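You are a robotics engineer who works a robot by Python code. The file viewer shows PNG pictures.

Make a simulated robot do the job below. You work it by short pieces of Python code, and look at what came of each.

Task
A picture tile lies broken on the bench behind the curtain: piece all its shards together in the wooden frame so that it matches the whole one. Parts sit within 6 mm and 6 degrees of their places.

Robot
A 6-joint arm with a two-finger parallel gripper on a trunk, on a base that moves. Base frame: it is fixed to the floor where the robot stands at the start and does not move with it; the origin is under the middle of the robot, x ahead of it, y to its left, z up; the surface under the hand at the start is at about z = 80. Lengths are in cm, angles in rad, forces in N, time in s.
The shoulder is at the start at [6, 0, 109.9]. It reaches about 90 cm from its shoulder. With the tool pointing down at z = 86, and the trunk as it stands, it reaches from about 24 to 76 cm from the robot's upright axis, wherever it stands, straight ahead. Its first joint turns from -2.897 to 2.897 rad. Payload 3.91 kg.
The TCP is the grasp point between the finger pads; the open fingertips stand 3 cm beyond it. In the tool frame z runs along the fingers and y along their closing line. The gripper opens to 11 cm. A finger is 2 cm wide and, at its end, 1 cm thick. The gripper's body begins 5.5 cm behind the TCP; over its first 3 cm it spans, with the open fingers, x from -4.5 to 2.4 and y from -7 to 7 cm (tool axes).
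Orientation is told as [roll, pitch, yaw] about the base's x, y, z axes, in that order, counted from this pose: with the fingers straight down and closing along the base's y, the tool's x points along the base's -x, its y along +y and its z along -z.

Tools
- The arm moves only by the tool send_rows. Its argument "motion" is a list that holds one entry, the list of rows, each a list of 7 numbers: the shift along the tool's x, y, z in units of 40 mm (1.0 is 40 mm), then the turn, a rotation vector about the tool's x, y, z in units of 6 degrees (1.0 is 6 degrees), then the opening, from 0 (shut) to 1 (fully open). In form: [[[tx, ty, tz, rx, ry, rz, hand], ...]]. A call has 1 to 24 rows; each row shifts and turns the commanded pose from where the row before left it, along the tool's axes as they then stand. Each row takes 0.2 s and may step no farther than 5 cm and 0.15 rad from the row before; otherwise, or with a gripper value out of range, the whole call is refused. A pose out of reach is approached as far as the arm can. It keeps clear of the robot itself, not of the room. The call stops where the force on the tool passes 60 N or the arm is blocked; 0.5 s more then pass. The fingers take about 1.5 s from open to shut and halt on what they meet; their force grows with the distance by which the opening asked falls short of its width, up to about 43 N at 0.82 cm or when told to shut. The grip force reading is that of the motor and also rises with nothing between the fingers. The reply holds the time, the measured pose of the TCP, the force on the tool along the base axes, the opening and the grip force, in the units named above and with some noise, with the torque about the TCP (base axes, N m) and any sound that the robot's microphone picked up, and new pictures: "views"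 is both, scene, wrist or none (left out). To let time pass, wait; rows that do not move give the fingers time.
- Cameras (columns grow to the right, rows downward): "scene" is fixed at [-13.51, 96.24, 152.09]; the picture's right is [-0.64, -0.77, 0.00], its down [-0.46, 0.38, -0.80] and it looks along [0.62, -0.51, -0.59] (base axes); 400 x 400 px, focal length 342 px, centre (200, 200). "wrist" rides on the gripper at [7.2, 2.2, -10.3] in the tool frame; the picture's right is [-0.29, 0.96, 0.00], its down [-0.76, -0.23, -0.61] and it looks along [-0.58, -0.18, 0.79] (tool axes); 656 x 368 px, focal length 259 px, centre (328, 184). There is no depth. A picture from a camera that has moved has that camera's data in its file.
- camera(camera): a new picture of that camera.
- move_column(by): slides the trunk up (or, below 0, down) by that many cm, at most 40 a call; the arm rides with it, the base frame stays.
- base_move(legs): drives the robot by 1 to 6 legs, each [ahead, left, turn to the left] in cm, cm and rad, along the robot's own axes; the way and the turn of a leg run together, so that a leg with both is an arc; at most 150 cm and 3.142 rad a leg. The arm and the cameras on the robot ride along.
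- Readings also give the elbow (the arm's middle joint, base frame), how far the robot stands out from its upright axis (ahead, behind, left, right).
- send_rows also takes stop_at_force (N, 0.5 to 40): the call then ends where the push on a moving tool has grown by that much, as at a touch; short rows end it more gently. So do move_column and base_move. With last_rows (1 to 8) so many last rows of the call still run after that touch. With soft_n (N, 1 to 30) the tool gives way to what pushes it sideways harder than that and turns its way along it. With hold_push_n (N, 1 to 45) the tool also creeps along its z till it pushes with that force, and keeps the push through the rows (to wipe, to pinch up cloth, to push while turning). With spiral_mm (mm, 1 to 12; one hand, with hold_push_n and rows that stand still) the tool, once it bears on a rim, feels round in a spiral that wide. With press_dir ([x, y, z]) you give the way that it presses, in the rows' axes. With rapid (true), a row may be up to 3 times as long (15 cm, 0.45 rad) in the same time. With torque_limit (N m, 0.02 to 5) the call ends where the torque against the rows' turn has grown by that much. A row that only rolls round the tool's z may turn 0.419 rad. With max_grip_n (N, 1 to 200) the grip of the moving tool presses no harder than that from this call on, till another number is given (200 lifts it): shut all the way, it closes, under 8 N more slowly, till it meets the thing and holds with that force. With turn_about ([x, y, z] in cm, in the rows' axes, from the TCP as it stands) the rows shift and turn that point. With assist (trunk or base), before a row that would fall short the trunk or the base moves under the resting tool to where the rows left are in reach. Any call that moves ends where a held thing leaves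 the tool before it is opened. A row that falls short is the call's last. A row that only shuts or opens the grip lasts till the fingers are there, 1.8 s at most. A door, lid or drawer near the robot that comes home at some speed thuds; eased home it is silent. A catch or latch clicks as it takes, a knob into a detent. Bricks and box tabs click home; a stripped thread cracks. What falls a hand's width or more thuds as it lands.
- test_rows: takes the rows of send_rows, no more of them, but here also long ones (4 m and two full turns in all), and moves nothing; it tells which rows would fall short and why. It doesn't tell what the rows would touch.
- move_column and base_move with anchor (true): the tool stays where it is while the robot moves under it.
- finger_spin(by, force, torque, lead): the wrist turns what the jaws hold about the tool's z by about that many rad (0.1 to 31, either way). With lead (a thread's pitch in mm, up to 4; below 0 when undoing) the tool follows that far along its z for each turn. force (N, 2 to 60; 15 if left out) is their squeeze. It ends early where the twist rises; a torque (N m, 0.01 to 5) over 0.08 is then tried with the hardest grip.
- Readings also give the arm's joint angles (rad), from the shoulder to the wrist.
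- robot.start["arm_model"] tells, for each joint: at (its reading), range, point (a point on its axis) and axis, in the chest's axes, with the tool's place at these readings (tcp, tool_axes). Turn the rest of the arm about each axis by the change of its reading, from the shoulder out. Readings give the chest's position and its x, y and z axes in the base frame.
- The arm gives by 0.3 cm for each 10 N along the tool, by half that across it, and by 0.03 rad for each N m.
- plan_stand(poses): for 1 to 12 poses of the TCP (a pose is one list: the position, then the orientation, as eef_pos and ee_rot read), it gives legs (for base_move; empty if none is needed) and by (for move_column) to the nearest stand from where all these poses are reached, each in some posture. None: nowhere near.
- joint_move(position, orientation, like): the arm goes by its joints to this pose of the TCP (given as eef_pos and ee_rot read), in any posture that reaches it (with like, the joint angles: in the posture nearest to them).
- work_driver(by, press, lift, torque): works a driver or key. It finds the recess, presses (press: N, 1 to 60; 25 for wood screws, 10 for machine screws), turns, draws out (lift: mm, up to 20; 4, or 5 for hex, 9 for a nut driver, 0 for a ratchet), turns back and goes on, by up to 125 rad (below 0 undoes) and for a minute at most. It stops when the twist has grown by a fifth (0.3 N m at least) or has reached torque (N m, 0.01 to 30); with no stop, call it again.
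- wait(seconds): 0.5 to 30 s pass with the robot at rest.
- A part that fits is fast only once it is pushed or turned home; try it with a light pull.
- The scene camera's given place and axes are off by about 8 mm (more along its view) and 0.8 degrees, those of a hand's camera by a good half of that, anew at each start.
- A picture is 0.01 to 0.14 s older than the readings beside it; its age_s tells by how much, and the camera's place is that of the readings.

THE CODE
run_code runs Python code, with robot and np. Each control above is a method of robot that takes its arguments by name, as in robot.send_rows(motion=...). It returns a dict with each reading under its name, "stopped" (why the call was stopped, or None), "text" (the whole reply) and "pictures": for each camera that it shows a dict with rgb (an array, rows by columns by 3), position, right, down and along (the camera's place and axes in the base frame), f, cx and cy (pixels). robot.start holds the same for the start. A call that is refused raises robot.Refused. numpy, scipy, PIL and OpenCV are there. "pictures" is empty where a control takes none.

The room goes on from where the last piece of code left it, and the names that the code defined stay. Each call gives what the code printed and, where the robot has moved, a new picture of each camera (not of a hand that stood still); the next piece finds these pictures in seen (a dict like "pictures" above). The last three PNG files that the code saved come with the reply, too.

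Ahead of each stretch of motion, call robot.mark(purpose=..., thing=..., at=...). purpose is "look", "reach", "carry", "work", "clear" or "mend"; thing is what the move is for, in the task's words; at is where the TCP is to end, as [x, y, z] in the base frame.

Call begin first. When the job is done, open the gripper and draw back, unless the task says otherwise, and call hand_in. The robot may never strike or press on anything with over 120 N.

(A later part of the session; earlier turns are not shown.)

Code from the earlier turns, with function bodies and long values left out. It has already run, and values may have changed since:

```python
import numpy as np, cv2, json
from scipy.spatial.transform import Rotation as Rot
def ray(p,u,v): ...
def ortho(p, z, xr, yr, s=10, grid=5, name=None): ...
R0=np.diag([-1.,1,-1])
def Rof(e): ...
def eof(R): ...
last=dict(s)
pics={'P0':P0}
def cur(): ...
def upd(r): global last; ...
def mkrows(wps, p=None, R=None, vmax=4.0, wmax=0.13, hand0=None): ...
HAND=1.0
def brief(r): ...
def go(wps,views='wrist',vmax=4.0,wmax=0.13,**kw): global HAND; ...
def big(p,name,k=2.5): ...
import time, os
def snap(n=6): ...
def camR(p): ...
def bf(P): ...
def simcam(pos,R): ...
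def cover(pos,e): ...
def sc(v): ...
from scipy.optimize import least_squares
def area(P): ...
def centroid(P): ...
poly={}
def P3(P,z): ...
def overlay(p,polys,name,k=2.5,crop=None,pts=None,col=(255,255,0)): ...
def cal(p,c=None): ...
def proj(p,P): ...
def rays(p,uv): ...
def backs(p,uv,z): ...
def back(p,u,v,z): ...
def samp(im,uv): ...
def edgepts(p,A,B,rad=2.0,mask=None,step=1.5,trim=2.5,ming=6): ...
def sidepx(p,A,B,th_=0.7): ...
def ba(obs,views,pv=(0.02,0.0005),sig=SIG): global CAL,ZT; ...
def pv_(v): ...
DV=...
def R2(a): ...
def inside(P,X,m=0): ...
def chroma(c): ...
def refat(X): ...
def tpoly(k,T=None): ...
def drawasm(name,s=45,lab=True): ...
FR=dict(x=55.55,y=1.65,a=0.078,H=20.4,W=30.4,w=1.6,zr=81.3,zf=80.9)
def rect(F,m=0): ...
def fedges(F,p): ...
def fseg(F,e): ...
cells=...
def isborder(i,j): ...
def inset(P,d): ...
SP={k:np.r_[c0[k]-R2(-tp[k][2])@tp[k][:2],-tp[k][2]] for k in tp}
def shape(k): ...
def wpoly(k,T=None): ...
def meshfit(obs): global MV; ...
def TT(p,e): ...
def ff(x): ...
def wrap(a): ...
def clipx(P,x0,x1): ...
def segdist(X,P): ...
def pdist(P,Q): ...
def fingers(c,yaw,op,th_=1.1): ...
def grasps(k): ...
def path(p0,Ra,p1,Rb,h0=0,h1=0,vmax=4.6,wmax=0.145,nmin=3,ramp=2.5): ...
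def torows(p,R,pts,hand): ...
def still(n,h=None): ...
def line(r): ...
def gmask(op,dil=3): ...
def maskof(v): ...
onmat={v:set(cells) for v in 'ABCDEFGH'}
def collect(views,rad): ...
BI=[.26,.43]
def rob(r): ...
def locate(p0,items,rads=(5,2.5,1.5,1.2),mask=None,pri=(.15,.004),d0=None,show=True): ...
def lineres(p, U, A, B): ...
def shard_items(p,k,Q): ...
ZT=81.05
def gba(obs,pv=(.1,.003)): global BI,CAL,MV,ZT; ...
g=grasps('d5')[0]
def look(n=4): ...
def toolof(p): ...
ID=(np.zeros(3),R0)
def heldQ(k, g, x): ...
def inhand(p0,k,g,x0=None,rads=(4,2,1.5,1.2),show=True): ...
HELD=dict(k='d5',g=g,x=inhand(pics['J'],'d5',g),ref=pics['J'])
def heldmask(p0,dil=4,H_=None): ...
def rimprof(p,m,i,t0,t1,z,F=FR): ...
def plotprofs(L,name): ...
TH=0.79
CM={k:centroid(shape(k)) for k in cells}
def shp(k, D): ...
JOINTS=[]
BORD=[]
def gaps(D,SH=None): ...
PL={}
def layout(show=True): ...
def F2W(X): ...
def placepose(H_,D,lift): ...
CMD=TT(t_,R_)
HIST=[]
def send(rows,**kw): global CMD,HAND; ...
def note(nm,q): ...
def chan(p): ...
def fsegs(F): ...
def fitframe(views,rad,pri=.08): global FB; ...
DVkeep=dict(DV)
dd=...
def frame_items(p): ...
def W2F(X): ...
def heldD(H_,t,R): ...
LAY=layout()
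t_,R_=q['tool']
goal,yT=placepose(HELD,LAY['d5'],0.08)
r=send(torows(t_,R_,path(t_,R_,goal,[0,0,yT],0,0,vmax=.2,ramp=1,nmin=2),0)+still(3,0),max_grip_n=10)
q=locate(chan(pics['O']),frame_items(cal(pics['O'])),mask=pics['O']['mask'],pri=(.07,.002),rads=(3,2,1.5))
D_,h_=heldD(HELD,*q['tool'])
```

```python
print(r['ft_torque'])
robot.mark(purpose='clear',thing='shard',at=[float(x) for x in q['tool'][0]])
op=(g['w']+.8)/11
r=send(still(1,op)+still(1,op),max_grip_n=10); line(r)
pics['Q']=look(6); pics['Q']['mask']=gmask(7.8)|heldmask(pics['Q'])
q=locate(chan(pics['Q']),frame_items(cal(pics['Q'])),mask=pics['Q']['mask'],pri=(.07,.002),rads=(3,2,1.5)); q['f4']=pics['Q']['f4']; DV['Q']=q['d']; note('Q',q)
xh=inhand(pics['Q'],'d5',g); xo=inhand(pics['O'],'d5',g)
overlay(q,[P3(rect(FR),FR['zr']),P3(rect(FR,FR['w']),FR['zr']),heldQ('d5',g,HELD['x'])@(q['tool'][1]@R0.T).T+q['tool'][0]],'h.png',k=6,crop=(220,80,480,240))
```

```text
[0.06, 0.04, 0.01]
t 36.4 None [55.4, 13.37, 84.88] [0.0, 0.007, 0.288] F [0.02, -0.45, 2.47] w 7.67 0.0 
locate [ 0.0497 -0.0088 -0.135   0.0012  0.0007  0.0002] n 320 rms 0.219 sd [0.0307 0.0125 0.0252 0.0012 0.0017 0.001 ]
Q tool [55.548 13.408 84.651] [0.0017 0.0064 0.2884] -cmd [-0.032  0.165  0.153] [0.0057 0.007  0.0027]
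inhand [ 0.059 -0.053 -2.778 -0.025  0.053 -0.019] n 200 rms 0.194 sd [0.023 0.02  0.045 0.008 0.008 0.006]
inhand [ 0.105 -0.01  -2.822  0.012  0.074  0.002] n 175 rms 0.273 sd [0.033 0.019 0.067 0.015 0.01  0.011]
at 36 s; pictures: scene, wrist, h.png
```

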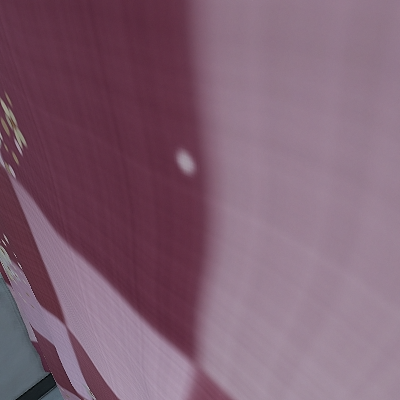

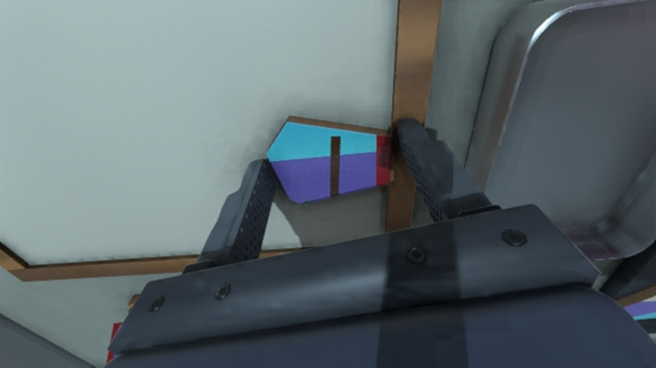

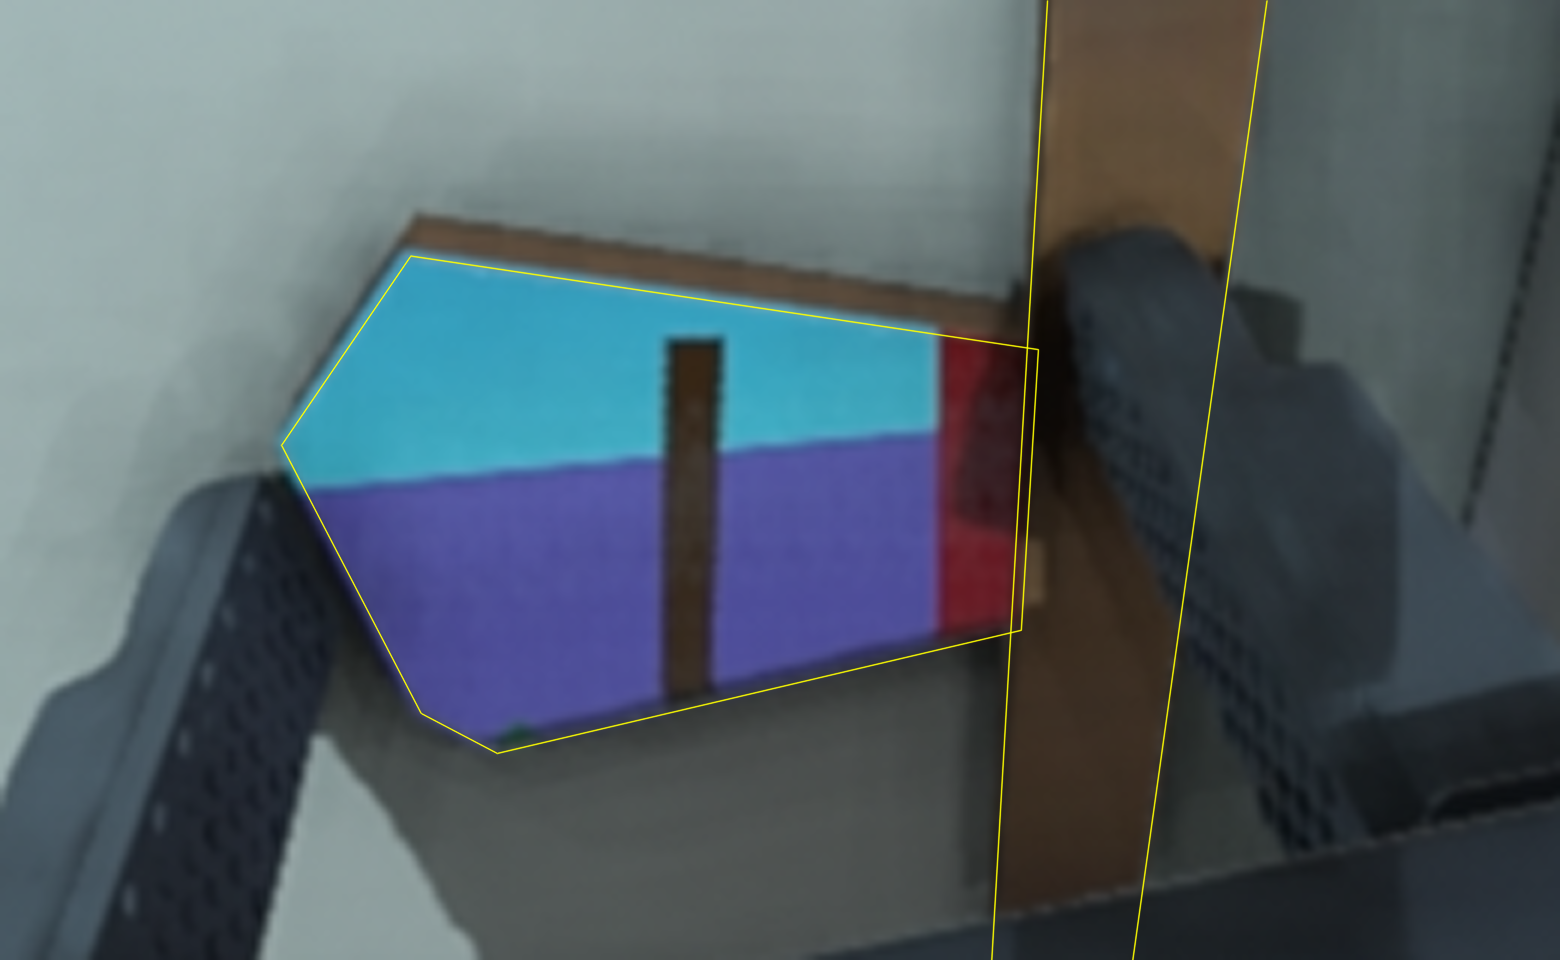

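```python
TEX={}
def feat(f4):
    f=cv2.GaussianBlur(f4,(0,0),.6); l=np.log(np.maximum(f,0)+12)
    return np.stack([l[...,0]-l[...,1],l[...,2]-l[...,1],.45*l.mean(-1)],-1).astype('f4')
def fe(p):
    if 'fe' not in p: p['fe']=feat(p['f4'])
    return p['fe']
TS_=16.
def mktex(k,p,toW,mask):
    """template of shard k from camera p; toW maps tile coords to 3D"""
    S=shape(k); lo=S.min(0)-.3; n=np.ceil((S.max(0)+.3-lo)*TS_).astype(int)
    G=lo+np.stack(np.meshgrid(np.arange(n[0]),np.arange(n[1]),indexing='ij'),-1)/TS_
    uv,_=proj(p,toW(G.reshape(-1,2))); ok=inside(S,G.reshape(-1,2),.22)&(uv[:,0]>2)&(uv[:,0]<654)&(uv[:,1]>2)&(uv[:,1]<366)
    ok&=mask[np.clip(uv[:,1],0,367).astype(int),np.clip(uv[:,0],0,655).astype(int)]==0
    T=samp(fe(p),uv).reshape(*n,3); ok=ok.reshape(n)
    TEX[k]=dict(G=G,T=T,ok=ok,rgb=samp(p['f4'],uv).reshape(*n,3))
def hp(A,ok,s_=4):
    w=ok.astype('f4'); d=cv2.GaussianBlur(w,(0,0),s_)+1e-6
    return (A-cv2.GaussianBlur(A*w[...,None],(0,0),s_)/d[...,None])*w[...,None]
def bl(A,ok,s_):
    w=ok.astype('f4'); return cv2.GaussianBlur(A*w[...,None],(0,0),s_)/(cv2.GaussianBlur(w,(0,0),s_)[...,None]+1e-6)
def texobs(k,p,toW,mask,blur=0):
    """normal-flow measurements: list of (tile point, image point, image direction, weight)"""
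    t=TEX[k]; G=t['G']; n=G.shape[:2]; X=toW(G.reshape(-1,2)); uv,z=proj(p,X)
    if z.min()<2: return None
    ok=t['ok'].ravel()&(uv[:,0]>3)&(uv[:,0]<653)&(uv[:,1]>3)&(uv[:,1]<365)
    ok&=mask[np.clip(uv[:,1],0,367).astype(int),np.clip(uv[:,0],0,655).astype(int)]==0; ok=ok.reshape(n)
    if ok.sum()<300: return None
    I=samp(fe(p),uv).reshape(*n,3); U=uv.reshape(*n,2); c=(n[0]//2,n[1]//2)
    Jm=np.stack([U[c[0]+1,c[1]]-U[c],U[c[0],c[1]+1]-U[c]],1); sv=np.linalg.svd(Jm)[1]
    if sv[1]<.3: return None
    eb=np.sqrt(max(0,1/(sv[0]*sv[1])-1))*.9
    T=bl(t['T'],t['ok'],np.hypot(eb,blur)+.3); I=bl(I,ok,blur+.3)
    gy,gx=np.gradient(T,axis=(0,1)); gy2,gx2=np.gradient(I,axis=(0,1))
    ok2=cv2.erode(ok.astype('u1'),np.ones((3,3),'u1'))>0
    out=[]; B=10; s_=4+2*blur
    Th,Ih=hp(T,ok,s_),hp(I,ok,s_); Gy,Gx=np.gradient(Th,axis=(0,1))
    for i in range(0,n[0]-4,B//2+1):
        for j in range(0,n[1]-4,B//2+1):
            m=ok2[i:i+B,j:j+B]
            if m.sum()<55: continue
            sl=(slice(i,i+B),slice(j,j+B)); a=Th[sl][m]; b=Ih[sl][m]; a=a-a.mean(0); b=b-b.mean(0)
            g1=Gy[sl][m]; g2=Gx[sl][m]; g1=g1-g1.mean(0); g2=g2-g2.mean(0)
            ea=(a*a).sum()
            if ea<.06: continue
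            A=np.c_[g1.ravel(),g2.ravel(),a.ravel()]; N=A.T@A; x=np.linalg.solve(N+np.diag([.003,.003,0]),A.T@b.ravel())
            if not .45<x[2]<2.2: continue
            rs=b.ravel()-A@x; s2=(rs@rs)/len(rs)+1e-5
            if rs@rs>.35*(b*b).sum(): continue
            d=-x[:2]/x[2]; N2=N[:2,:2]-np.outer(N[:2,2],N[:2,2])/N[2,2]; ev,V=np.linalg.eigh(N2)
            gm_=(g1*g1+g2*g2).sum(1); cij=(np.argwhere(m)*gm_[:,None]).sum(0)/gm_.sum()+[i,j]
            for e_,v in zip(ev,V.T):
                if e_<.2*ev[1] or e_<.012: continue
                sd=np.sqrt(s2*12/(e_*x[2]**2)+.15**2/max(sv[1],.3)**2)
                out.append(np.r_[G[0,0]+cij/TS_,v,d@v/TS_,sd/TS_])
    if not out: return None
    o=np.array(out); P=o[:,:2]; v=o[:,2:4]; tn=np.c_[-v[:,1],v[:,0]]
    U=proj(p,toW(P+v*o[:,4:5]))[0]
    sc_=np.abs(lineres(p,proj(p,toW(P+v*.05))[0],toW(P-tn),toW(P+tn)))/.05
    return dict(A=P-tn*.5,B=P+tn*.5,U=U,sd=o[:,5]*sc_)
def heldW(H_,x):
    g=H_['g']; Rr=Rot.from_euler('xyz',x[3:]).as_matrix(); M=R2(g['a'])@R2(g.get('flip',0))
    return lambda P:P3((P-g['c'])@M,0)@Rr.T+x[:3]
def track(p0,H_,sg=(.2,.2,.2,.03,.03,.03),show=True,x0=None):
    p=cal(dict(p0,tool=ID)); fe(p); m=gmask(p0['op']+.2,1); xp=H_['x']; x=xp.copy() if x0 is None else x0.copy(); sg=np.array(sg)
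    for b in (2,1,0,0):
        o_=texobs(H_['k'],p,heldW(H_,x),m,b)
        if o_ is None: print('no texture'); return x
        def f(x):
            W=heldW(H_,x); return np.r_[rob(lineres(p,o_['U'],W(o_['A']),W(o_['B']))/o_['sd']/(1+b))*.6,(x-xp)/sg]
        o=least_squares(f,x,x_scale=sg); x=o.x
    if show: print('track',(x-xp).round(3),'n',len(o_['U']),'rms',np.sqrt(np.mean(o.fun[:-6]**2)).round(2),'sd',np.sqrt(np.diag(np.linalg.inv(o.jac.T@o.jac))).round(3))
    return x
print(HELD['x'])
HELD['x']=np.array([.075,-.02,-2.652,0,0,0]); 
HELD['x']=inhand(pics['J'],'d5',g)
mktex('d5',cal(dict(pics['J'],tool=ID)),heldW(HELD,HELD['x']),gmask(7.1,1))
t0=time.time()
for v in 'KLMNOQ': print(v,end=' '); track(pics[v],HELD)
print(time.time()-t0)
track(pics['Q'],HELD,sg=(.2,.2,.2,.005,.005,.03))
```

```text
[ 0.09077365  0.         -2.64149992  0.          0.          0.        ]
inhand [ 0.091 -0.021 -2.641 -0.006 -0.01  -0.   ] n 191 rms 0.153 sd [0.021 0.014 0.039 0.008 0.008 0.006]
K track [ 0.004 -0.001 -0.003  0.002 -0.002  0.   ] n 115 rms 0.27 sd [0.018 0.004 0.029 0.004 0.006 0.002]
L track [-0.018  0.01   0.043  0.014 -0.002  0.003] n 89 rms 0.43 sd [0.028 0.006 0.045 0.007 0.012 0.003]
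M track [ 0.016  0.002 -0.021  0.015 -0.003  0.005] n 105 rms 0.46 sd [0.026 0.006 0.042 0.006 0.012 0.003]
N track [ 0.027 -0.    -0.039  0.016 -0.006  0.006] n 101 rms 0.47 sd [0.027 0.006 0.043 0.007 0.015 0.003]
O track [ 0.016  0.002 -0.022  0.016 -0.002  0.006] n 105 rms 0.48 sd [0.027 0.006 0.043 0.007 0.014 0.003]
Q track [-0.013 -0.044 -0.106  0.015 -0.005  0.005] n 102 rms 0.45 sd [0.024 0.005 0.04  0.006 0.009 0.003]
1.2836589813232422
track [-0.028 -0.041 -0.08   0.005 -0.001  0.001] n 103 rms 0.48 sd [0.022 0.005 0.036 0.004 0.004 0.002]
at 36 s; pictures: none, as the robot has not moved
```

```python
ZS=81.93; FR['zf']=ZS-TH; ZRC=81.62
def cmdest():
    H_=[]
    for h in HIST[::-1]:
        if h is None: break
        H_.append(h)
    H_=H_[:30]
    if not H_: return CMD[:3,3].copy(),CMD[:3,:3].copy()
    c=np.mean([h[1][:3,3] for h in H_],0)
    def ap(x,T): Rr=Rot.from_rotvec(x[3:]).as_matrix(); return Rr@(T[:3,3]-c)+c+x[:3],Rr@T[:3,:3]
    def f(x):
        o=[]
        for _,C_,A_ in H_:
            t,R=ap(x,C_); o+=[(t-A_[:3,3])/.1,Rot.from_matrix(R@A_[:3,:3].T).as_rotvec()/.004]
        return np.concatenate(o)
    return ap(least_squares(f,np.zeros(6),x_scale=[.1]*3+[.004]*3).x,CMD)
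def note(nm,q):
    t,R=q['tool']; HIST.append((nm,CMD.copy(),TT(t,R))); tc,Rc=cmdest()
    print(nm,'tool',t.round(3),eof(R).round(4),'-cmd',(t-tc).round(3),Rot.from_matrix(R@Rc.T).as_rotvec().round(4))
def placedW(k,D,F=None,z=None):
    F=F or FR; z=ZS if z is None else z
    return lambda P:P3(((P-CM[k])@R2(D[2]).T+CM[k]+D[:2])@R2(F['a']).T+[F['x'],F['y']],z)
Hq=dict(HELD,x=HELD['x']+[-.028,-.041,-.08,0,0,.001]); D_,h_=heldD(Hq,*q['tool']); print(D_,h_)
PL['d5']=D_; pics['Q']['placed']={'d5':D_.copy()}; pics['Q']['held']=None
MAT=set(cells)-{'d5'}
GSEL={}
def pickplan(k,idx=0,flip=None,g=None):
    g=dict(g or grasps(k)[idx]); T=SP[k]; c=R2(T[2])@g['c']+T[:2]; sh=np.array(last['chest position'][:2])+[6,0]
    ct=F2W(g['c']); azS=np.arctan2(*(c-sh)[::-1]); azT=np.arctan2(*(ct-sh)[::-1]); y0=eof(cur()[1])[2]; best=None
    for fl in ((0,np.pi) if flip is None else (flip,)):
        yS=azS+wrap(g['a']+T[2]-fl-azS); yT=azT+wrap(g['a']+FR['a']-fl-azT)
        cost=abs(yS-y0)*.5+abs(yT-yS)*.5+abs(yT-azT)*.5+abs(yS-azS)*.3+(100 if max(abs(yS-azS),abs(yT-azT))>2.8 else 0)
        if best is None or cost<best[0]: best=(cost,fl,yS,yT)
    g.update(flip=best[1],yS=best[2],yT=best[3],cw=c)
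    print(k,'w %.2f s %.2f yS %.2f yT %.2f reach %.1f %.1f'%(g['w'],g['s'],g['yS'],g['yT'],np.linalg.norm(c-sh),np.linalg.norm(ct-sh)),'clr',sorted([(round(float(min(pdist(f,poly[o]) for f in fingers(c,g['yS'],g['w']+.9))),2),o) for o in MAT if o!=k])[:2])
    return g
def eunw(R,near):
    e=eof(R); e[2]=near+wrap(e[2]-near); return e
YAW=0.288
def path(p0,Ra,p1,Rb,h0=0,h1=0,vmax=4.7,wmax=0.146,nmin=3,ramp=2.5):
    p0=np.array(p0,float); p1=np.array(p1,float)
    t=np.linspace(0,1,400)[:,None]; up=np.array([0,0,1.])
    B=(1-t)**3*p0+3*(1-t)**2*t*(p0+h0*up)+3*(1-t)*t**2*(p1+h1*up)+t**3*p1
    sm=(3*t**2-2*t**3)[:,0]
    ea,eb=eunw(Ra,YAW),np.array(Rb,float); ang=np.linalg.norm(eb-ea)
    d=np.r_[0,np.cumsum(np.maximum(np.linalg.norm(np.diff(B,axis=0),axis=1)/vmax,np.diff(sm)*ang/wmax)+1e-9)]
    n=nmin
    while True:
        i=np.arange(n)+.5; w=np.minimum(1,np.minimum(i,n-i)/ramp)
        if w.sum()>=d[-1]: break
        n+=1
    u=np.interp(np.cumsum(w)/w.sum()*d[-1],d,np.arange(400))
    return [(np.array([np.interp(x,np.arange(400),B[:,j]) for j in range(3)]),Rof(ea+(eb-ea)*np.interp(x,np.arange(400),sm))) for x in u]
def sendl(rows,**kw):
    t=robot.test_rows(motion=[rows[:24]])['text']
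    assert t.startswith('every row'),t
    return send(rows,**kw)
def matfit(nm,k):
    p0=pics[nm]; p=cal(p0); onmat[nm]=set(MAT)
    q=locate(p0,sum([shard_items(p,o,P3(poly[o],ZT)) for o in MAT],[]),rads=(6,3,1.5,1.2),pri=(.1,.002)); DV[nm]=q['d']; note(nm,q); return q
def tohover(k,g,h0=11):
    global YAW,CUR,Q_
    CUR=dict(k=k,g=g); tc,Rc=cmdest(); goal=np.r_[g['cw'],ZT+3+1.4]; op=(g['w']+.95)/11
    pts=path(tc,Rc,goal,[0,0,g['yS']],h0,10); hand=[HAND if p_[2]-tc[2]<1.2 and i<4 else op for i,(p_,_) in enumerate(pts)]
    robot.mark(purpose='reach',thing='shard',at=[float(goal[0]),float(goal[1]),float(ZT+2.67)])
    r=sendl(torows(tc,Rc,pts,hand)+still(2,op),max_grip_n=10); YAW=g['yS']; line(r)
    pics[k+'h']=look(); Q_=matfit(k+'h',k)
    overlay(Q_,[P3(poly[o],ZT) for o in MAT]+[P3(f,ZT-.33) for f in fingers(g['cw'],g['yS'],g['w']+.95,1)],'h.png',k=2)
for i in range(4): pickplan('c2',i)
g=pickplan('c2',0)
tohover('c2',g)
```

```text
[-0.04730818 -0.0616551   0.00390283] [-0.01591651 -0.00592779  0.00732195  0.02152808  0.02242255 -0.00047202]
c2 w 6.13 s -1.60 yS 0.15 yT -1.29 reach 51.2 57.4 clr [(0.93, 'c3'), (1.24, 'c1')]
c2 w 5.38 s 0.00 yS 1.66 yT 0.22 reach 52.8 58.3 clr [(2.78, 'd2'), (2.81, 'b2')]
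c2 w 5.38 s 0.00 yS 1.52 yT 0.09 reach 53.0 58.4 clr [(2.84, 'd2'), (2.94, 'b2')]
c2 w 5.93 s 0.00 yS -0.05 yT -1.49 reach 52.8 58.3 clr [(1.27, 'c1'), (1.66, 'c3')]
c2 w 6.13 s -1.60 yS 0.15 yT -1.29 reach 51.2 57.4 clr [(0.93, 'c3'), (1.24, 'c1')]
t 40.1 None [60.72, 54.21, 85.46] [-0.001, -0.001, 0.152] F [-0.18, 0.01, 0.12] w 7.11 0.1 
locate [ 0.01   -0.0115 -0.0443  0.0004  0.0008  0.0013] n 785 rms 0.314 sd [0.0036 0.0039 0.0028 0.0003 0.0006 0.0002]
c2h tool [60.749 54.318 85.357] [-0.0016 -0.0016  0.1555] -cmd [ 0.022  0.05  -0.066] [-0.0002 -0.0015  0.0033]
at 40 s; pictures: scene, wrist, h.png
```

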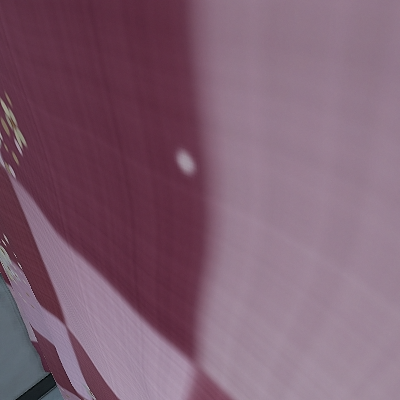

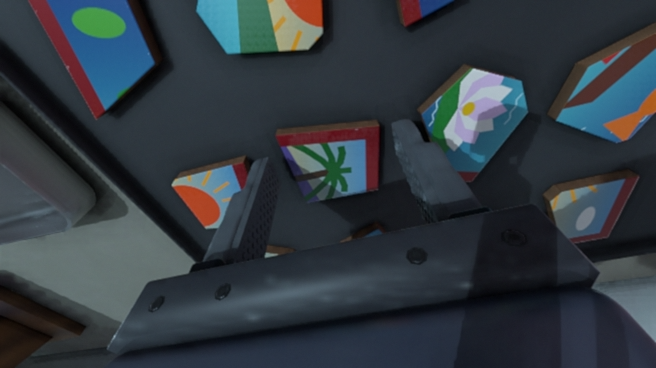

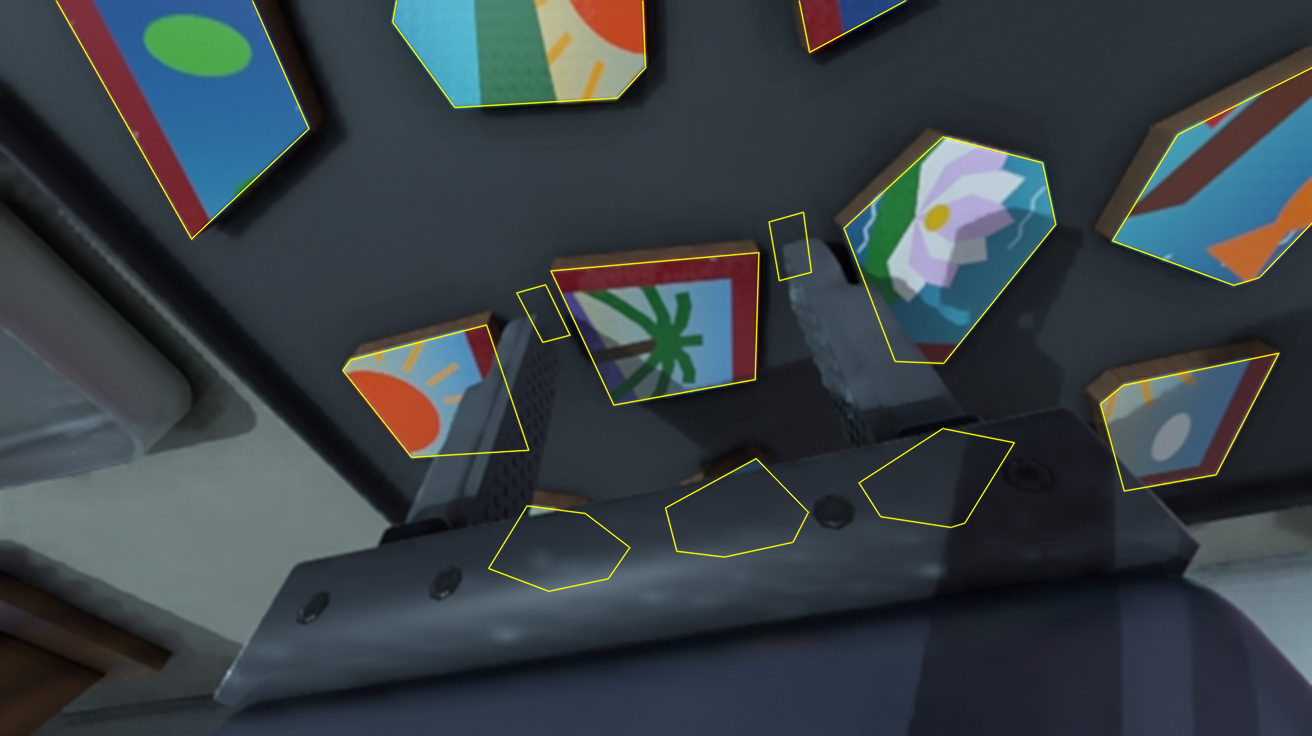

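```python
def matW(k,T): return lambda P:P3(P@R2(T[2]).T+T[:2],ZT)
def fitonmat(p,k,T0,mask,usetex=False,rads=(3,1.5,1.2)):
    # 3-dof pose of one shard on the mat, about its own centroid
    x=np.zeros(3); cw=R2(T0[2])@CM[k]+T0[:2]
    mkT=lambda x:np.r_[cw+x[:2]-R2(T0[2]+x[2])@CM[k],T0[2]+x[2]]
    S=shape(k)
    for rad in rads:
        U=[];E=[]
        for i,(A,B,w,b) in enumerate(shard_items(p,k,matW(k,mkT(x))(S))):
            uv,gr=edgepts(p,A,B,rad,mask=mask,step=1.5)
            if len(uv)>=3: U.append(uv); E.append(np.c_[np.tile([i,b],(len(uv),1)),w*np.clip(gr/35,.2,1)])
        U=np.concatenate(U); E=np.concatenate(E); i=E[:,0].astype(int)
        o_=texobs(k,p,matW(k,mkT(x)),mask,1 if rad>2 else 0) if usetex else None
        def f(x):
            W=matW(k,mkT(x)); Q=W(S); r=lineres(p,U,Q[i],Q[(i+1)%len(Q)])-E[:,1]
            rt=rob(lineres(p,o_['U'],W(o_['A']),W(o_['B']))/o_['sd'])*.6 if o_ else []
            return np.r_[rob(r*E[:,2]/(.25*max(1,rad/1.5)))*.35,rt,x/[.3,.3,.05]]
        o=least_squares(f,x,x_scale=[.1,.1,.02]); x=o.x
    print('on mat shift',x.round(3),'rms',np.sqrt(np.mean(o.fun**2)).round(2)); return mkT(x)
DEPTH=.33
def relmove(q,goal,yaw,vmax=.7,nmin=2,h1=0,level=True):
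    """short step measured from where the camera saw the tool"""
    t,R=q['tool']; tc,Rc=cmdest(); ec=eunw(Rc,YAW); ea=eunw(R,YAW)
    e=np.array([0,0,ec[2]+yaw-ea[2]]) if level else np.r_[ec[:2],ec[2]+yaw-ea[2]]
    return torows(tc,Rc,path(tc,Rc,tc+goal-t,e,0,h1,vmax=vmax,nmin=nmin,ramp=1),HAND)
def pinch(force=12):
    global HELD,Q_
    k,g=CUR['k'],CUR['g']; q=Q_; m=gmask(q['op']+.1,1)
    T=fitonmat(q,k,SP[k],m); mktex(k,q,matW(k,T),m)
    c=R2(T[2])@g['c']+T[:2]; yaw=YAW+wrap(g['a']+T[2]-g['flip']-YAW); goal=np.r_[c,ZT+3-DEPTH]
    r=send(relmove(q,goal,yaw,h1=.5)+still(1),max_grip_n=force)
    r=send(still(1,0)+still(1,0),max_grip_n=force); line(r); CUR['F']=force
    MAT.discard(k); nm=k+'g'; pics[nm]=look(); onmat[nm]=set(MAT)
    it=sum([shard_items(cal(pics[nm]),o,P3(poly[o],ZT)) for o in MAT],[])
    q=cal(pics[nm])
    try: q=locate(pics[nm],it,rads=(5,2.5,1.5,1.2),pri=(.08,.002)); DV[nm]=q['d']
    except Exception as e: print('no neighbours',e)
    note(nm,q); print('miss',(q['tool'][0]-goal).round(3))
    T2=fitonmat(q,k,T,gmask(q['op']+.2,1),True); t,R=q['tool']; Rr=R@R0.T
    x=np.r_[Rr.T@(matW(k,T2)(g['c'][None])[0]-t),Rot.from_matrix(Rr.T@Rot.from_euler('z',g['a']+T2[2]-g['flip']).as_matrix()).as_euler('xyz')]
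    HELD=dict(k=k,g=g,x=x); print('held',x.round(3),'depth',round(3+x[2],2),'w model',round(g['w'],2))
    HELD['x0']=track(pics[nm],HELD,sg=(.05,.05,.05,.01,.01,.01)); Q_=q
    overlay(cal(dict(pics[nm],tool=ID)),[heldQ(k,g,x)],'h.png',k=4,crop=(220,80,480,240))
pinch(14)
```

```text
on mat shift [ 0.008 -0.006  0.001] rms 0.17
t 42.7 None [60.7, 54.13, 83.87] [-0.004, 0.002, 0.144] F [-0.2, 0.08, 0.7] w 6.08 11.7 
locate [ 0.0373  0.0856 -0.0195  0.0005  0.0008  0.0017] n 659 rms 0.325 sd [0.0026 0.0036 0.0025 0.0003 0.0006 0.0002]
c2g tool [60.766 54.226 83.835] [-0.0028  0.0015  0.1482] -cmd [0.022 0.028 0.019] [-0.0028  0.001  -0.0012]
miss [ 0.014 -0.018  0.08 ]
on mat shift [ 0.062 -0.054 -0.001] rms 0.33
held [ 0.046 -0.033 -2.75   0.003 -0.002  0.004] depth 0.25 w model 6.13
track [ 0.002 -0.001 -0.008 -0.    -0.002  0.   ] n 198 rms 0.41 sd [0.015 0.005 0.023 0.004 0.003 0.002]
at 43 s; pictures: scene, wrist, h.png
```

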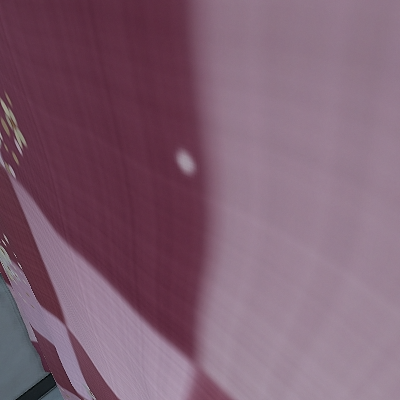

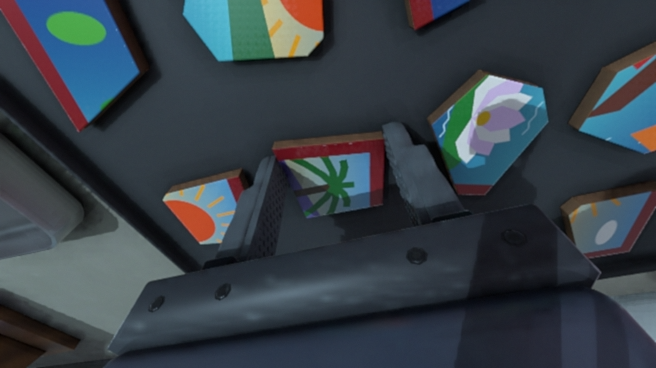

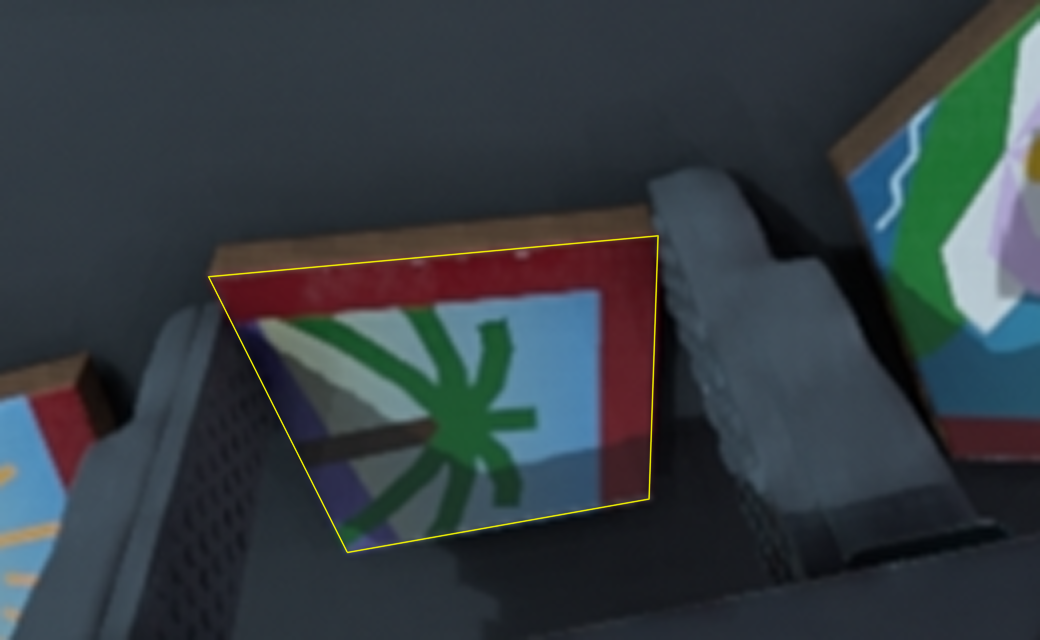

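```python
def lift(h=2.5):
    tc,Rc=cmdest(); k=HELD['k']; ct=F2W(HELD['g']['c'])
    robot.mark(purpose='carry',thing='shard',at=[float(ct[0]),float(ct[1]),85.0])
    r=send(torows(tc,Rc,path(tc,Rc,tc+[0,-.3,h],[0,0,eunw(Rc,YAW)[2]],1.5,0,vmax=1.6,ramp=1.5),0)+still(1,0),max_grip_n=CUR['F']); line(r)
    pics['tmp']=look(); x=track(pics['tmp'],HELD); print('slip',(x-HELD['x0']).round(3))
    overlay(cal(dict(pics['tmp'],tool=ID)),[heldQ(k,HELD['g'],HELD['x'])],'h.png',k=4,crop=(220,80,480,240))
lift()
```

```text
t 43.7 None [60.8, 53.91, 86.4] [-0.004, 0.004, 0.144] F [-0.8, 0.0, -0.8] w 6.08 11.5 
track [ 0.003 -0.004 -0.011 -0.    -0.002  0.001] n 196 rms 0.41 sd [0.018 0.006 0.028 0.005 0.004 0.002]
slip [ 0.001 -0.002 -0.003  0.     0.     0.   ]
at 44 s; pictures: scene, wrist, h.png
```

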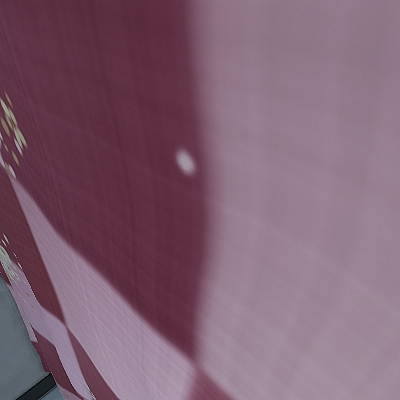

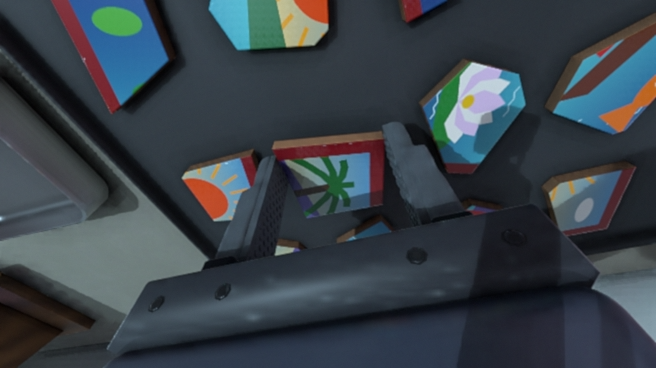

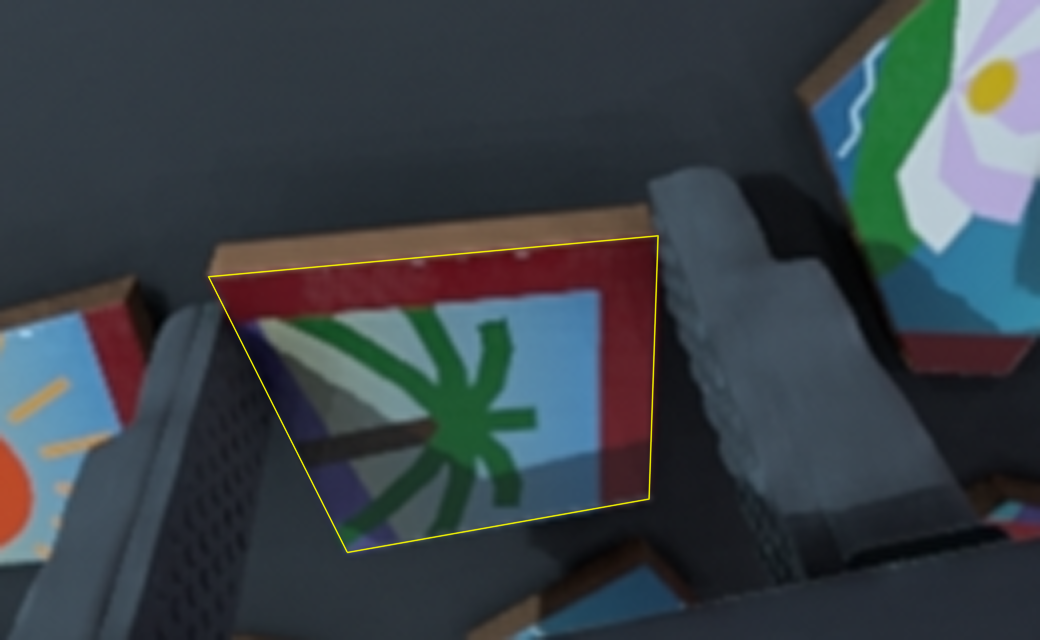

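```python
def prism_mask(p,placed,dil=2):
    m=np.zeros((368,656),'u1')
    for k,D in placed.items():
        Q=placedW(k,D)(inset(shape(k),-.12)); uv,z=proj(p,np.r_[Q,Q-[0,0,TH]])
        if z.min()>1.5: cv2.fillConvexPoly(m,cv2.convexHull(np.clip(uv,-3000,3000).round().astype('i4')),1)
    return cv2.dilate(m,np.ones((2*dil+1,)*2,'u1'))
NB={}
for k,i,o,j in JOINTS: NB[k,i]=o; NB[o,j]=k
def sceneobs(p,placed,m0,rad,blur):
    fe(p); fo=[]; m=m0|prism_mask(p,placed); pc=chan(p)
    for j,(A,B,w,b) in enumerate(frame_items(p)):
        # clip long edges to what lies in front of the camera
        za,zb=(A-p['position'])@p['along'],(B-p['position'])@p['along']
        if max(za,zb)<6: continue
        A2=A if za>6 else A+(B-A)*(6-za)/(zb-za); B2=B if zb>6 else A+(B-A)*(6-za)/(zb-za)
        for s0 in (0,.25,.5,.75):
            uv,g_=edgepts(pc,A2+(B2-A2)*s0,A2+(B2-A2)*(s0+.25),rad,step=3,ming=10,mask=m)
            if len(uv)>2: fo.append(np.c_[uv,np.tile([j,b],(len(uv),1)),np.clip(g_/30,.2,1)])
    to={}; eo={}
    for k,D in placed.items():
        W=placedW(k,D); o_=texobs(k,p,W,m0,blur)
        if o_: to[k]=o_
        S=shape(k); Q=W(S); E=[]
        for i in range(len(S)):
            if (k,i) in NB and NB[k,i] not in placed:
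                A,B=Q[i],Q[(i+1)%len(S)]; sp=sidepx(p,A,B)
                uv,g_=edgepts(p,A,B,min(rad,2.5),mask=m0|prism_mask(p,{o:d for o,d in placed.items() if o!=k},0),step=2,ming=12,trim=4)
                if len(uv)>2 and (sp<.15 or sp>2.5): E.append(np.c_[uv,np.tile([i,BI[1] if sp>.15 else 0.],(len(uv),1)),np.clip(g_/40,.2,1)*.6])
        if E: eo[k]=np.concatenate(E)
    return (np.concatenate(fo) if fo else np.zeros((0,5))),to,eo
def sceneres(p,ob,placed,F,zs,sc_=1):
    fo,to,eo=ob; S=np.array(fsegs(F)); j=fo[:,2].astype(int); out=[rob((lineres(p,fo[:,:2],S[j,0],S[j,1])-fo[:,3])*fo[:,4]/.3/sc_)*.3]
    for k,o_ in to.items():
        W=placedW(k,placed[k],F,zs); out.append(rob(lineres(p,o_['U'],W(o_['A']),W(o_['B']))/o_['sd']/sc_)*.5)
    for k,E in eo.items():
        Q=placedW(k,placed[k],F,zs)(SHP[k]); i=E[:,2].astype(int); out.append(rob((lineres(p,E[:,:2],Q[i],Q[(i+1)%len(Q)])-E[:,3])*E[:,4]/.3/sc_)*.35)
    return np.concatenate(out)
SHP={k:shape(k) for k in cells}
def basemask(p0):
    m=gmask(p0['op'],2)
    return m|heldmask(p0,4,p0['held']) if p0.get('held') else m
def scenefit(nm,loose={},upd_=True,steps=((4,2.5),(2.5,1),(1.5,0),(1.5,0)),nt=True):
    p0=pics[nm]; fe(p0); t,R=toolof(p0); m0=basemask(p0); ks=list(PL); d=np.zeros(6+3*len(ks))
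    mk=lambda x:cal(dict(p0,tool=(t+x[:3],Rot.from_rotvec(x[3:6]).as_matrix()@R)))
    pl=lambda x:{k:PL[k]+x[6+3*i:9+3*i] for i,k in enumerate(ks)}
    sg=np.concatenate([np.array([1,1,.17])*loose.get(k,.02) for k in ks]); pri=np.repeat([.08,.002],3)
    for it,(rad,b) in enumerate(steps):
        ob=sceneobs(mk(d),pl(d),m0,rad,b); sc_=1+b
        f=lambda x:np.r_[sceneres(mk(x),ob,pl(x),FR,ZS,sc_),x[:6]/pri,rob(x[6:]/sg)]
        o=least_squares(f,d,x_scale=np.r_[pri,sg],max_nfev=12); d=o.x
    q=mk(d); q['d']=d[:6]; DV[nm]=d[:6]; new=pl(d)
    print('scene',d[:6].round(4),'n',len(ob[0]),sum(len(o_['U']) for o_ in ob[1].values()),'rms',np.sqrt(np.mean(o.fun**2)).round(2),'sd',np.sqrt(np.diag(np.linalg.inv(o.jac.T@o.jac)))[:3].round(3),'moved',{k:(new[k]-PL[k]).round(3).tolist() for k in ks if np.abs((new[k]-PL[k])*[1,1,3]).max()>.025})
    if upd_: PL.update(new)
    p0['placed']=dict(new); p0['ob']=ob
    if nt: note(nm,q)
    return q
def gapsof(k,D,rim=True):
    P=shp(k,D); out={}
    for a,i,b,j in JOINTS:
        if b==k: a,i,b,j=b,j,a,i
        if a==k and b in PL:
            Q=shp(b,PL[b]); A,B=Q[j],Q[(j+1)%len(Q)]; e=(B-A)/np.linalg.norm(B-A); n=np.array([e[1],-e[0]])
            out[b]=(P[[i,(i+1)%len(P)]]-A)@n
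    if rim:
        for a,i,sd in BORD:
            if a==k:
                E=P[[i,(i+1)%len(P)]]; out[['top','left','bot','right'][sd]]=[FR['H']/2-E[:,0],FR['W']/2-E[:,1],FR['H']/2+E[:,0],FR['W']/2+E[:,1]][sd]
    return out
def fg(G): return {k:np.round(v,2).tolist() for k,v in G.items()}
def bestoff(k,D,rim,R_=.32):
    best=(-9,None)
    for rr in np.linspace(0,R_,9):
        for a in np.arange(0,6.28,.1):
            o=np.array([rr*np.cos(a),rr*np.sin(a),0]); G=gapsof(k,D+o,rim); c=min([v.min() for v in G.values()]+[.4])-.15*rr
            if c>best[0]: best=(c,o,c+.15*rr)
    return best[1],best[2]
def status(q,nm):
    k=HELD['k']; x=track(pics[nm],HELD,show=False); sl=x-HELD['x0']
    D_,h_=heldD(HELD,*q['tool']); t,R=q['tool']; w=HELD['g']['w']/2+.5
    tips=np.array([t+R@[0,s_*w,3] for s_ in(1,-1)])[:,2]-ZS
    print('slip',sl.round(3),'\n  D',D_.round(3),'err',(D_-LAY[k]).round(3),'under %.2f..%.2f'%(h_.min(),h_.max()),'tips over tops',tips.round(2),'gaps',fg(gapsof(k,D_)))
    return D_
def showscene(q,held=True,name='h.png',crop=(150,40,530,270),k_=4):
    L=[placedW(k,D)(shape(k)) for k,D in PL.items()]+[np.array(s_) for s_ in fsegs(FR)]
    if held: L.append(heldQ(HELD['k'],HELD['g'],HELD['x'])@(q['tool'][1]@R0.T).T+q['tool'][0])
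    overlay(q,L,name,k=k_,crop=crop)
def shot(nm,held=True,**kw):
    pics[nm]=look(5); pics[nm]['held']=dict(HELD) if held else None; return scenefit(nm,**kw)
def carry(h0=11,over=None,hov=1.35):
    global YAW,LAY,Q_
    k,g=HELD['k'],HELD['g']; LAY=layout(); o1,c1=bestoff(k,LAY[k],True); o2,c2=bestoff(k,LAY[k],False)
    over=(c1<.19 and c2>c1+.04) if over is None else over
    CUR.update(off=o2 if over else o1,over=over); print('target',LAY[k].round(3),fg(gapsof(k,LAY[k])),'inside',o1.round(2),round(c1,2),'over rim',o2.round(2),round(c2,2),over)
    goal,yT=placepose(HELD,LAY[k]+CUR['off'],hov); yT=g['yT']+wrap(yT-g['yT']); tc,Rc=cmdest(); fin,_=placepose(HELD,LAY[k],.45)
    robot.mark(purpose='carry',thing='shard',at=[float(x) for x in fin])
    r=sendl(torows(tc,Rc,path(tc,Rc,goal,[0,0,yT],h0,11),0)+still(3,0),max_grip_n=CUR['F']); YAW=yT; line(r)
    Q_=shot(k+'a'); status(Q_,k+'a'); showscene(Q_)
carry(h0=8)
```

```text
joints min 0.07 med 0.09; border [0.06, 0.08, 0.12, 0.18]
target [-0.094 -0.056  0.001] {'d5': [0.11, 0.09], 'top': [0.1, 0.11], 'left': [0.1, 0.1]} inside [0. 0. 0.] 0.09 over rim [0.32 0.   0.  ] 0.4 True
t 47.5 None [61.34, 15.92, 86.16] [0.001, -0.001, -1.29] F [0.05, -0.06, -0.64] w 6.08 10.9 
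scene [ 0.0714  0.129  -0.1233  0.0004 -0.0029  0.0003] n 260 40 rms 0.25 sd [0.027 0.018 0.032] moved {'d5': [0.042, 0.022, -0.0]}
c2a tool [61.404 16.132 86.006] [ 0.0037 -0.0023 -1.2886] -cmd [ 0.052 -0.204 -0.024] [-0.0011 -0.0037 -0.0002]
slip [ 0.014 -0.    -0.006  0.001  0.004 -0.001] 
  D [ 0.277 -0.303  0.001] err [ 0.371 -0.247 -0.   ] under 1.30..1.36 tips over tops [1.09 1.06] gaps {'d5': [0.38, 0.36], 'top': [-0.27, -0.26], 'left': [0.35, 0.35]}
at 48 s; pictures: scene, wrist, h.png
```

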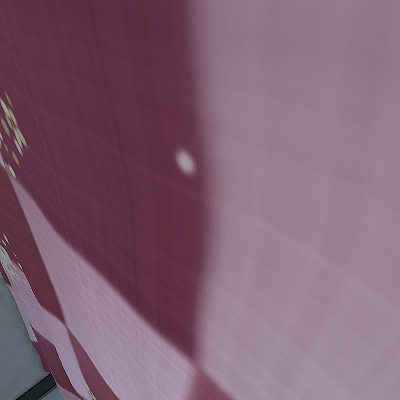

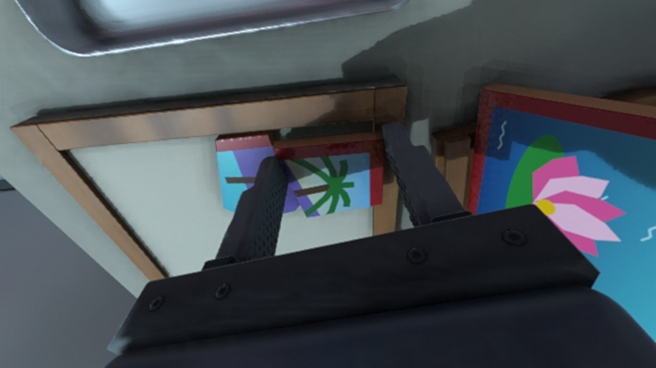

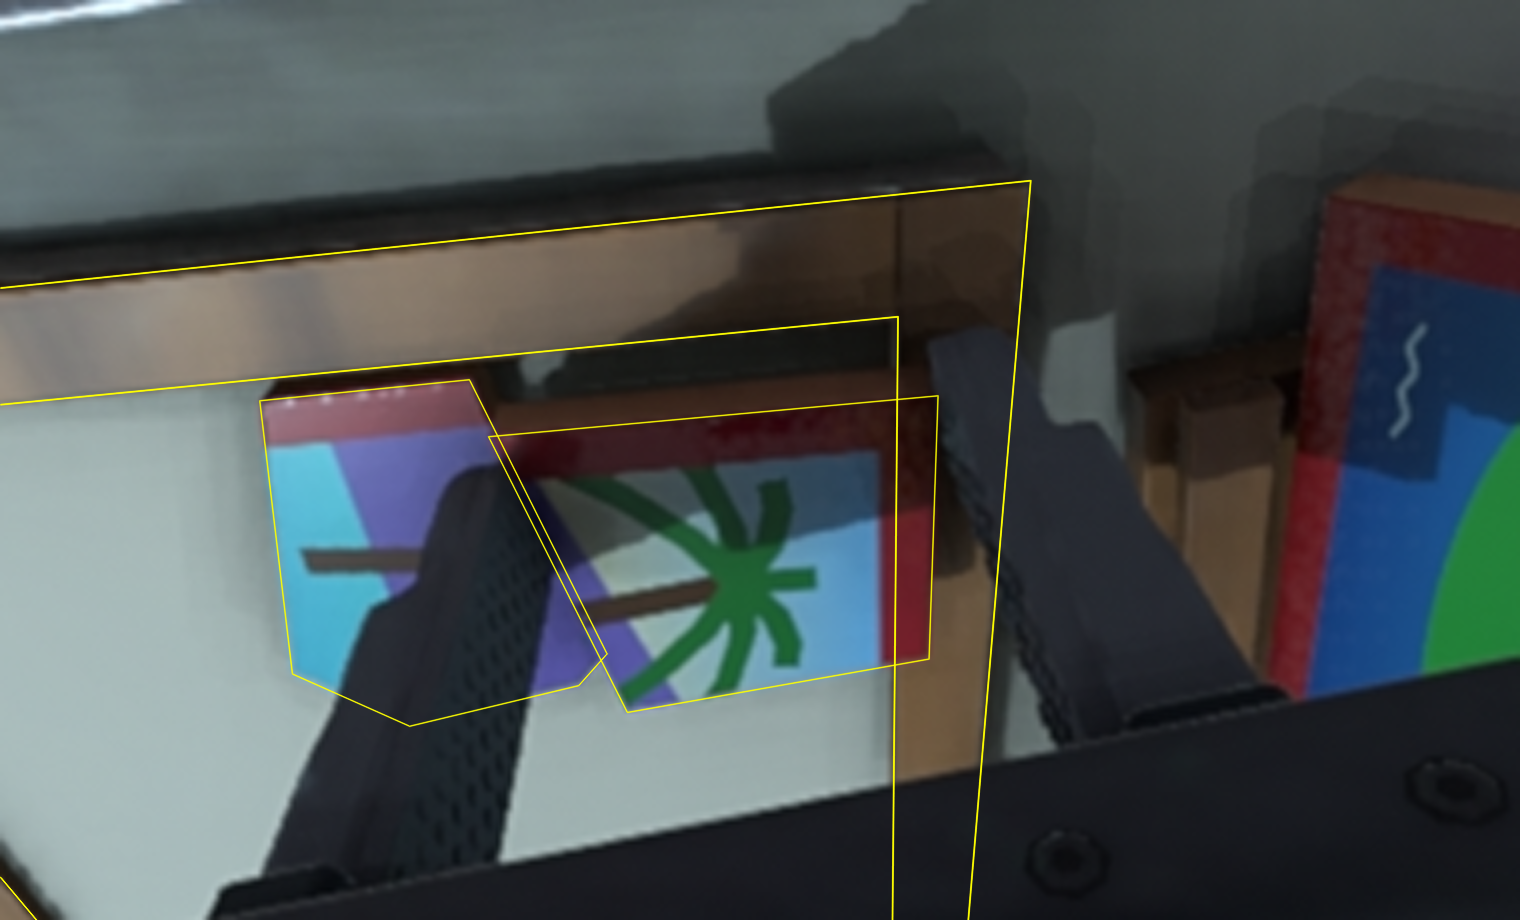

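```python
for v in ['J','c2g','L']: pics[v]['mask']=gmask(pics[v]['op'])|heldmask(pics[v],4,HELD if v=='c2g' else dict(k='d5',g=Hq['g'],x=np.array([.091,-.021,-2.641,0,0,0])))
mviews=list('ABCDEFGHIJL')+['c2h','c2g']
t0=time.time()
obs=collect(mviews,1.3); gba(obs,pv=(.08,.002)); print(time.time()-t0)
for v in mviews: print(v,DV[v].round(4))
```

```text
[20.1601 30.1575  0.058   0.3018  0.4177 81.0891 -0.0008  0.0037  0.0045  0.4038 -0.2317  0.2665  0.9396  0.235 ] 
 sd [0.0922 0.1265 0.0124 0.0381 0.0432 0.0575 0.0008 0.0008 0.001  0.0356 0.0262 0.0519 0.0261 0.2416] 0.21 7985 [-0.3  -0.06 -0.36 -0.72  0.86 -0.01  0.88  0.89]
13.138721942901611
A [-0.0435 -0.0624 -0.0675 -0.0001  0.0022 -0.0008]
B [ 0.0273  0.0471 -0.0634 -0.0007 -0.0002  0.0001]
C [ 0.03    0.005   0.0374  0.0015 -0.0009 -0.0009]
D [ 0.0534  0.0684  0.0725  0.0011 -0.0017 -0.0007]
E [-0.0423 -0.105   0.075  -0.0018 -0.0014  0.0009]
F [ 0.0168  0.0178 -0.0578  0.0001  0.0001 -0.0018]
G [ 0.0373 -0.0522 -0.0317 -0.0006 -0.0009 -0.0008]
H [-0.0524  0.0749  0.0771  0.0017  0.0007  0.0013]
I [-0.1043  0.0957  0.0271 -0.0001  0.     -0.0007]
J [ 0.0053 -0.1359  0.0173  0.0006 -0.0004 -0.0005]
L [ 0.0048 -0.0089 -0.0118  0.0005 -0.0013  0.0003]
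c2h [ 0.0205 -0.0227 -0.0491 -0.      0.0008  0.0011]
c2g [ 0.0474  0.0786 -0.0246 -0.0002  0.0007  0.0014]
at 48 s; pictures: none, as the robot has not moved
```

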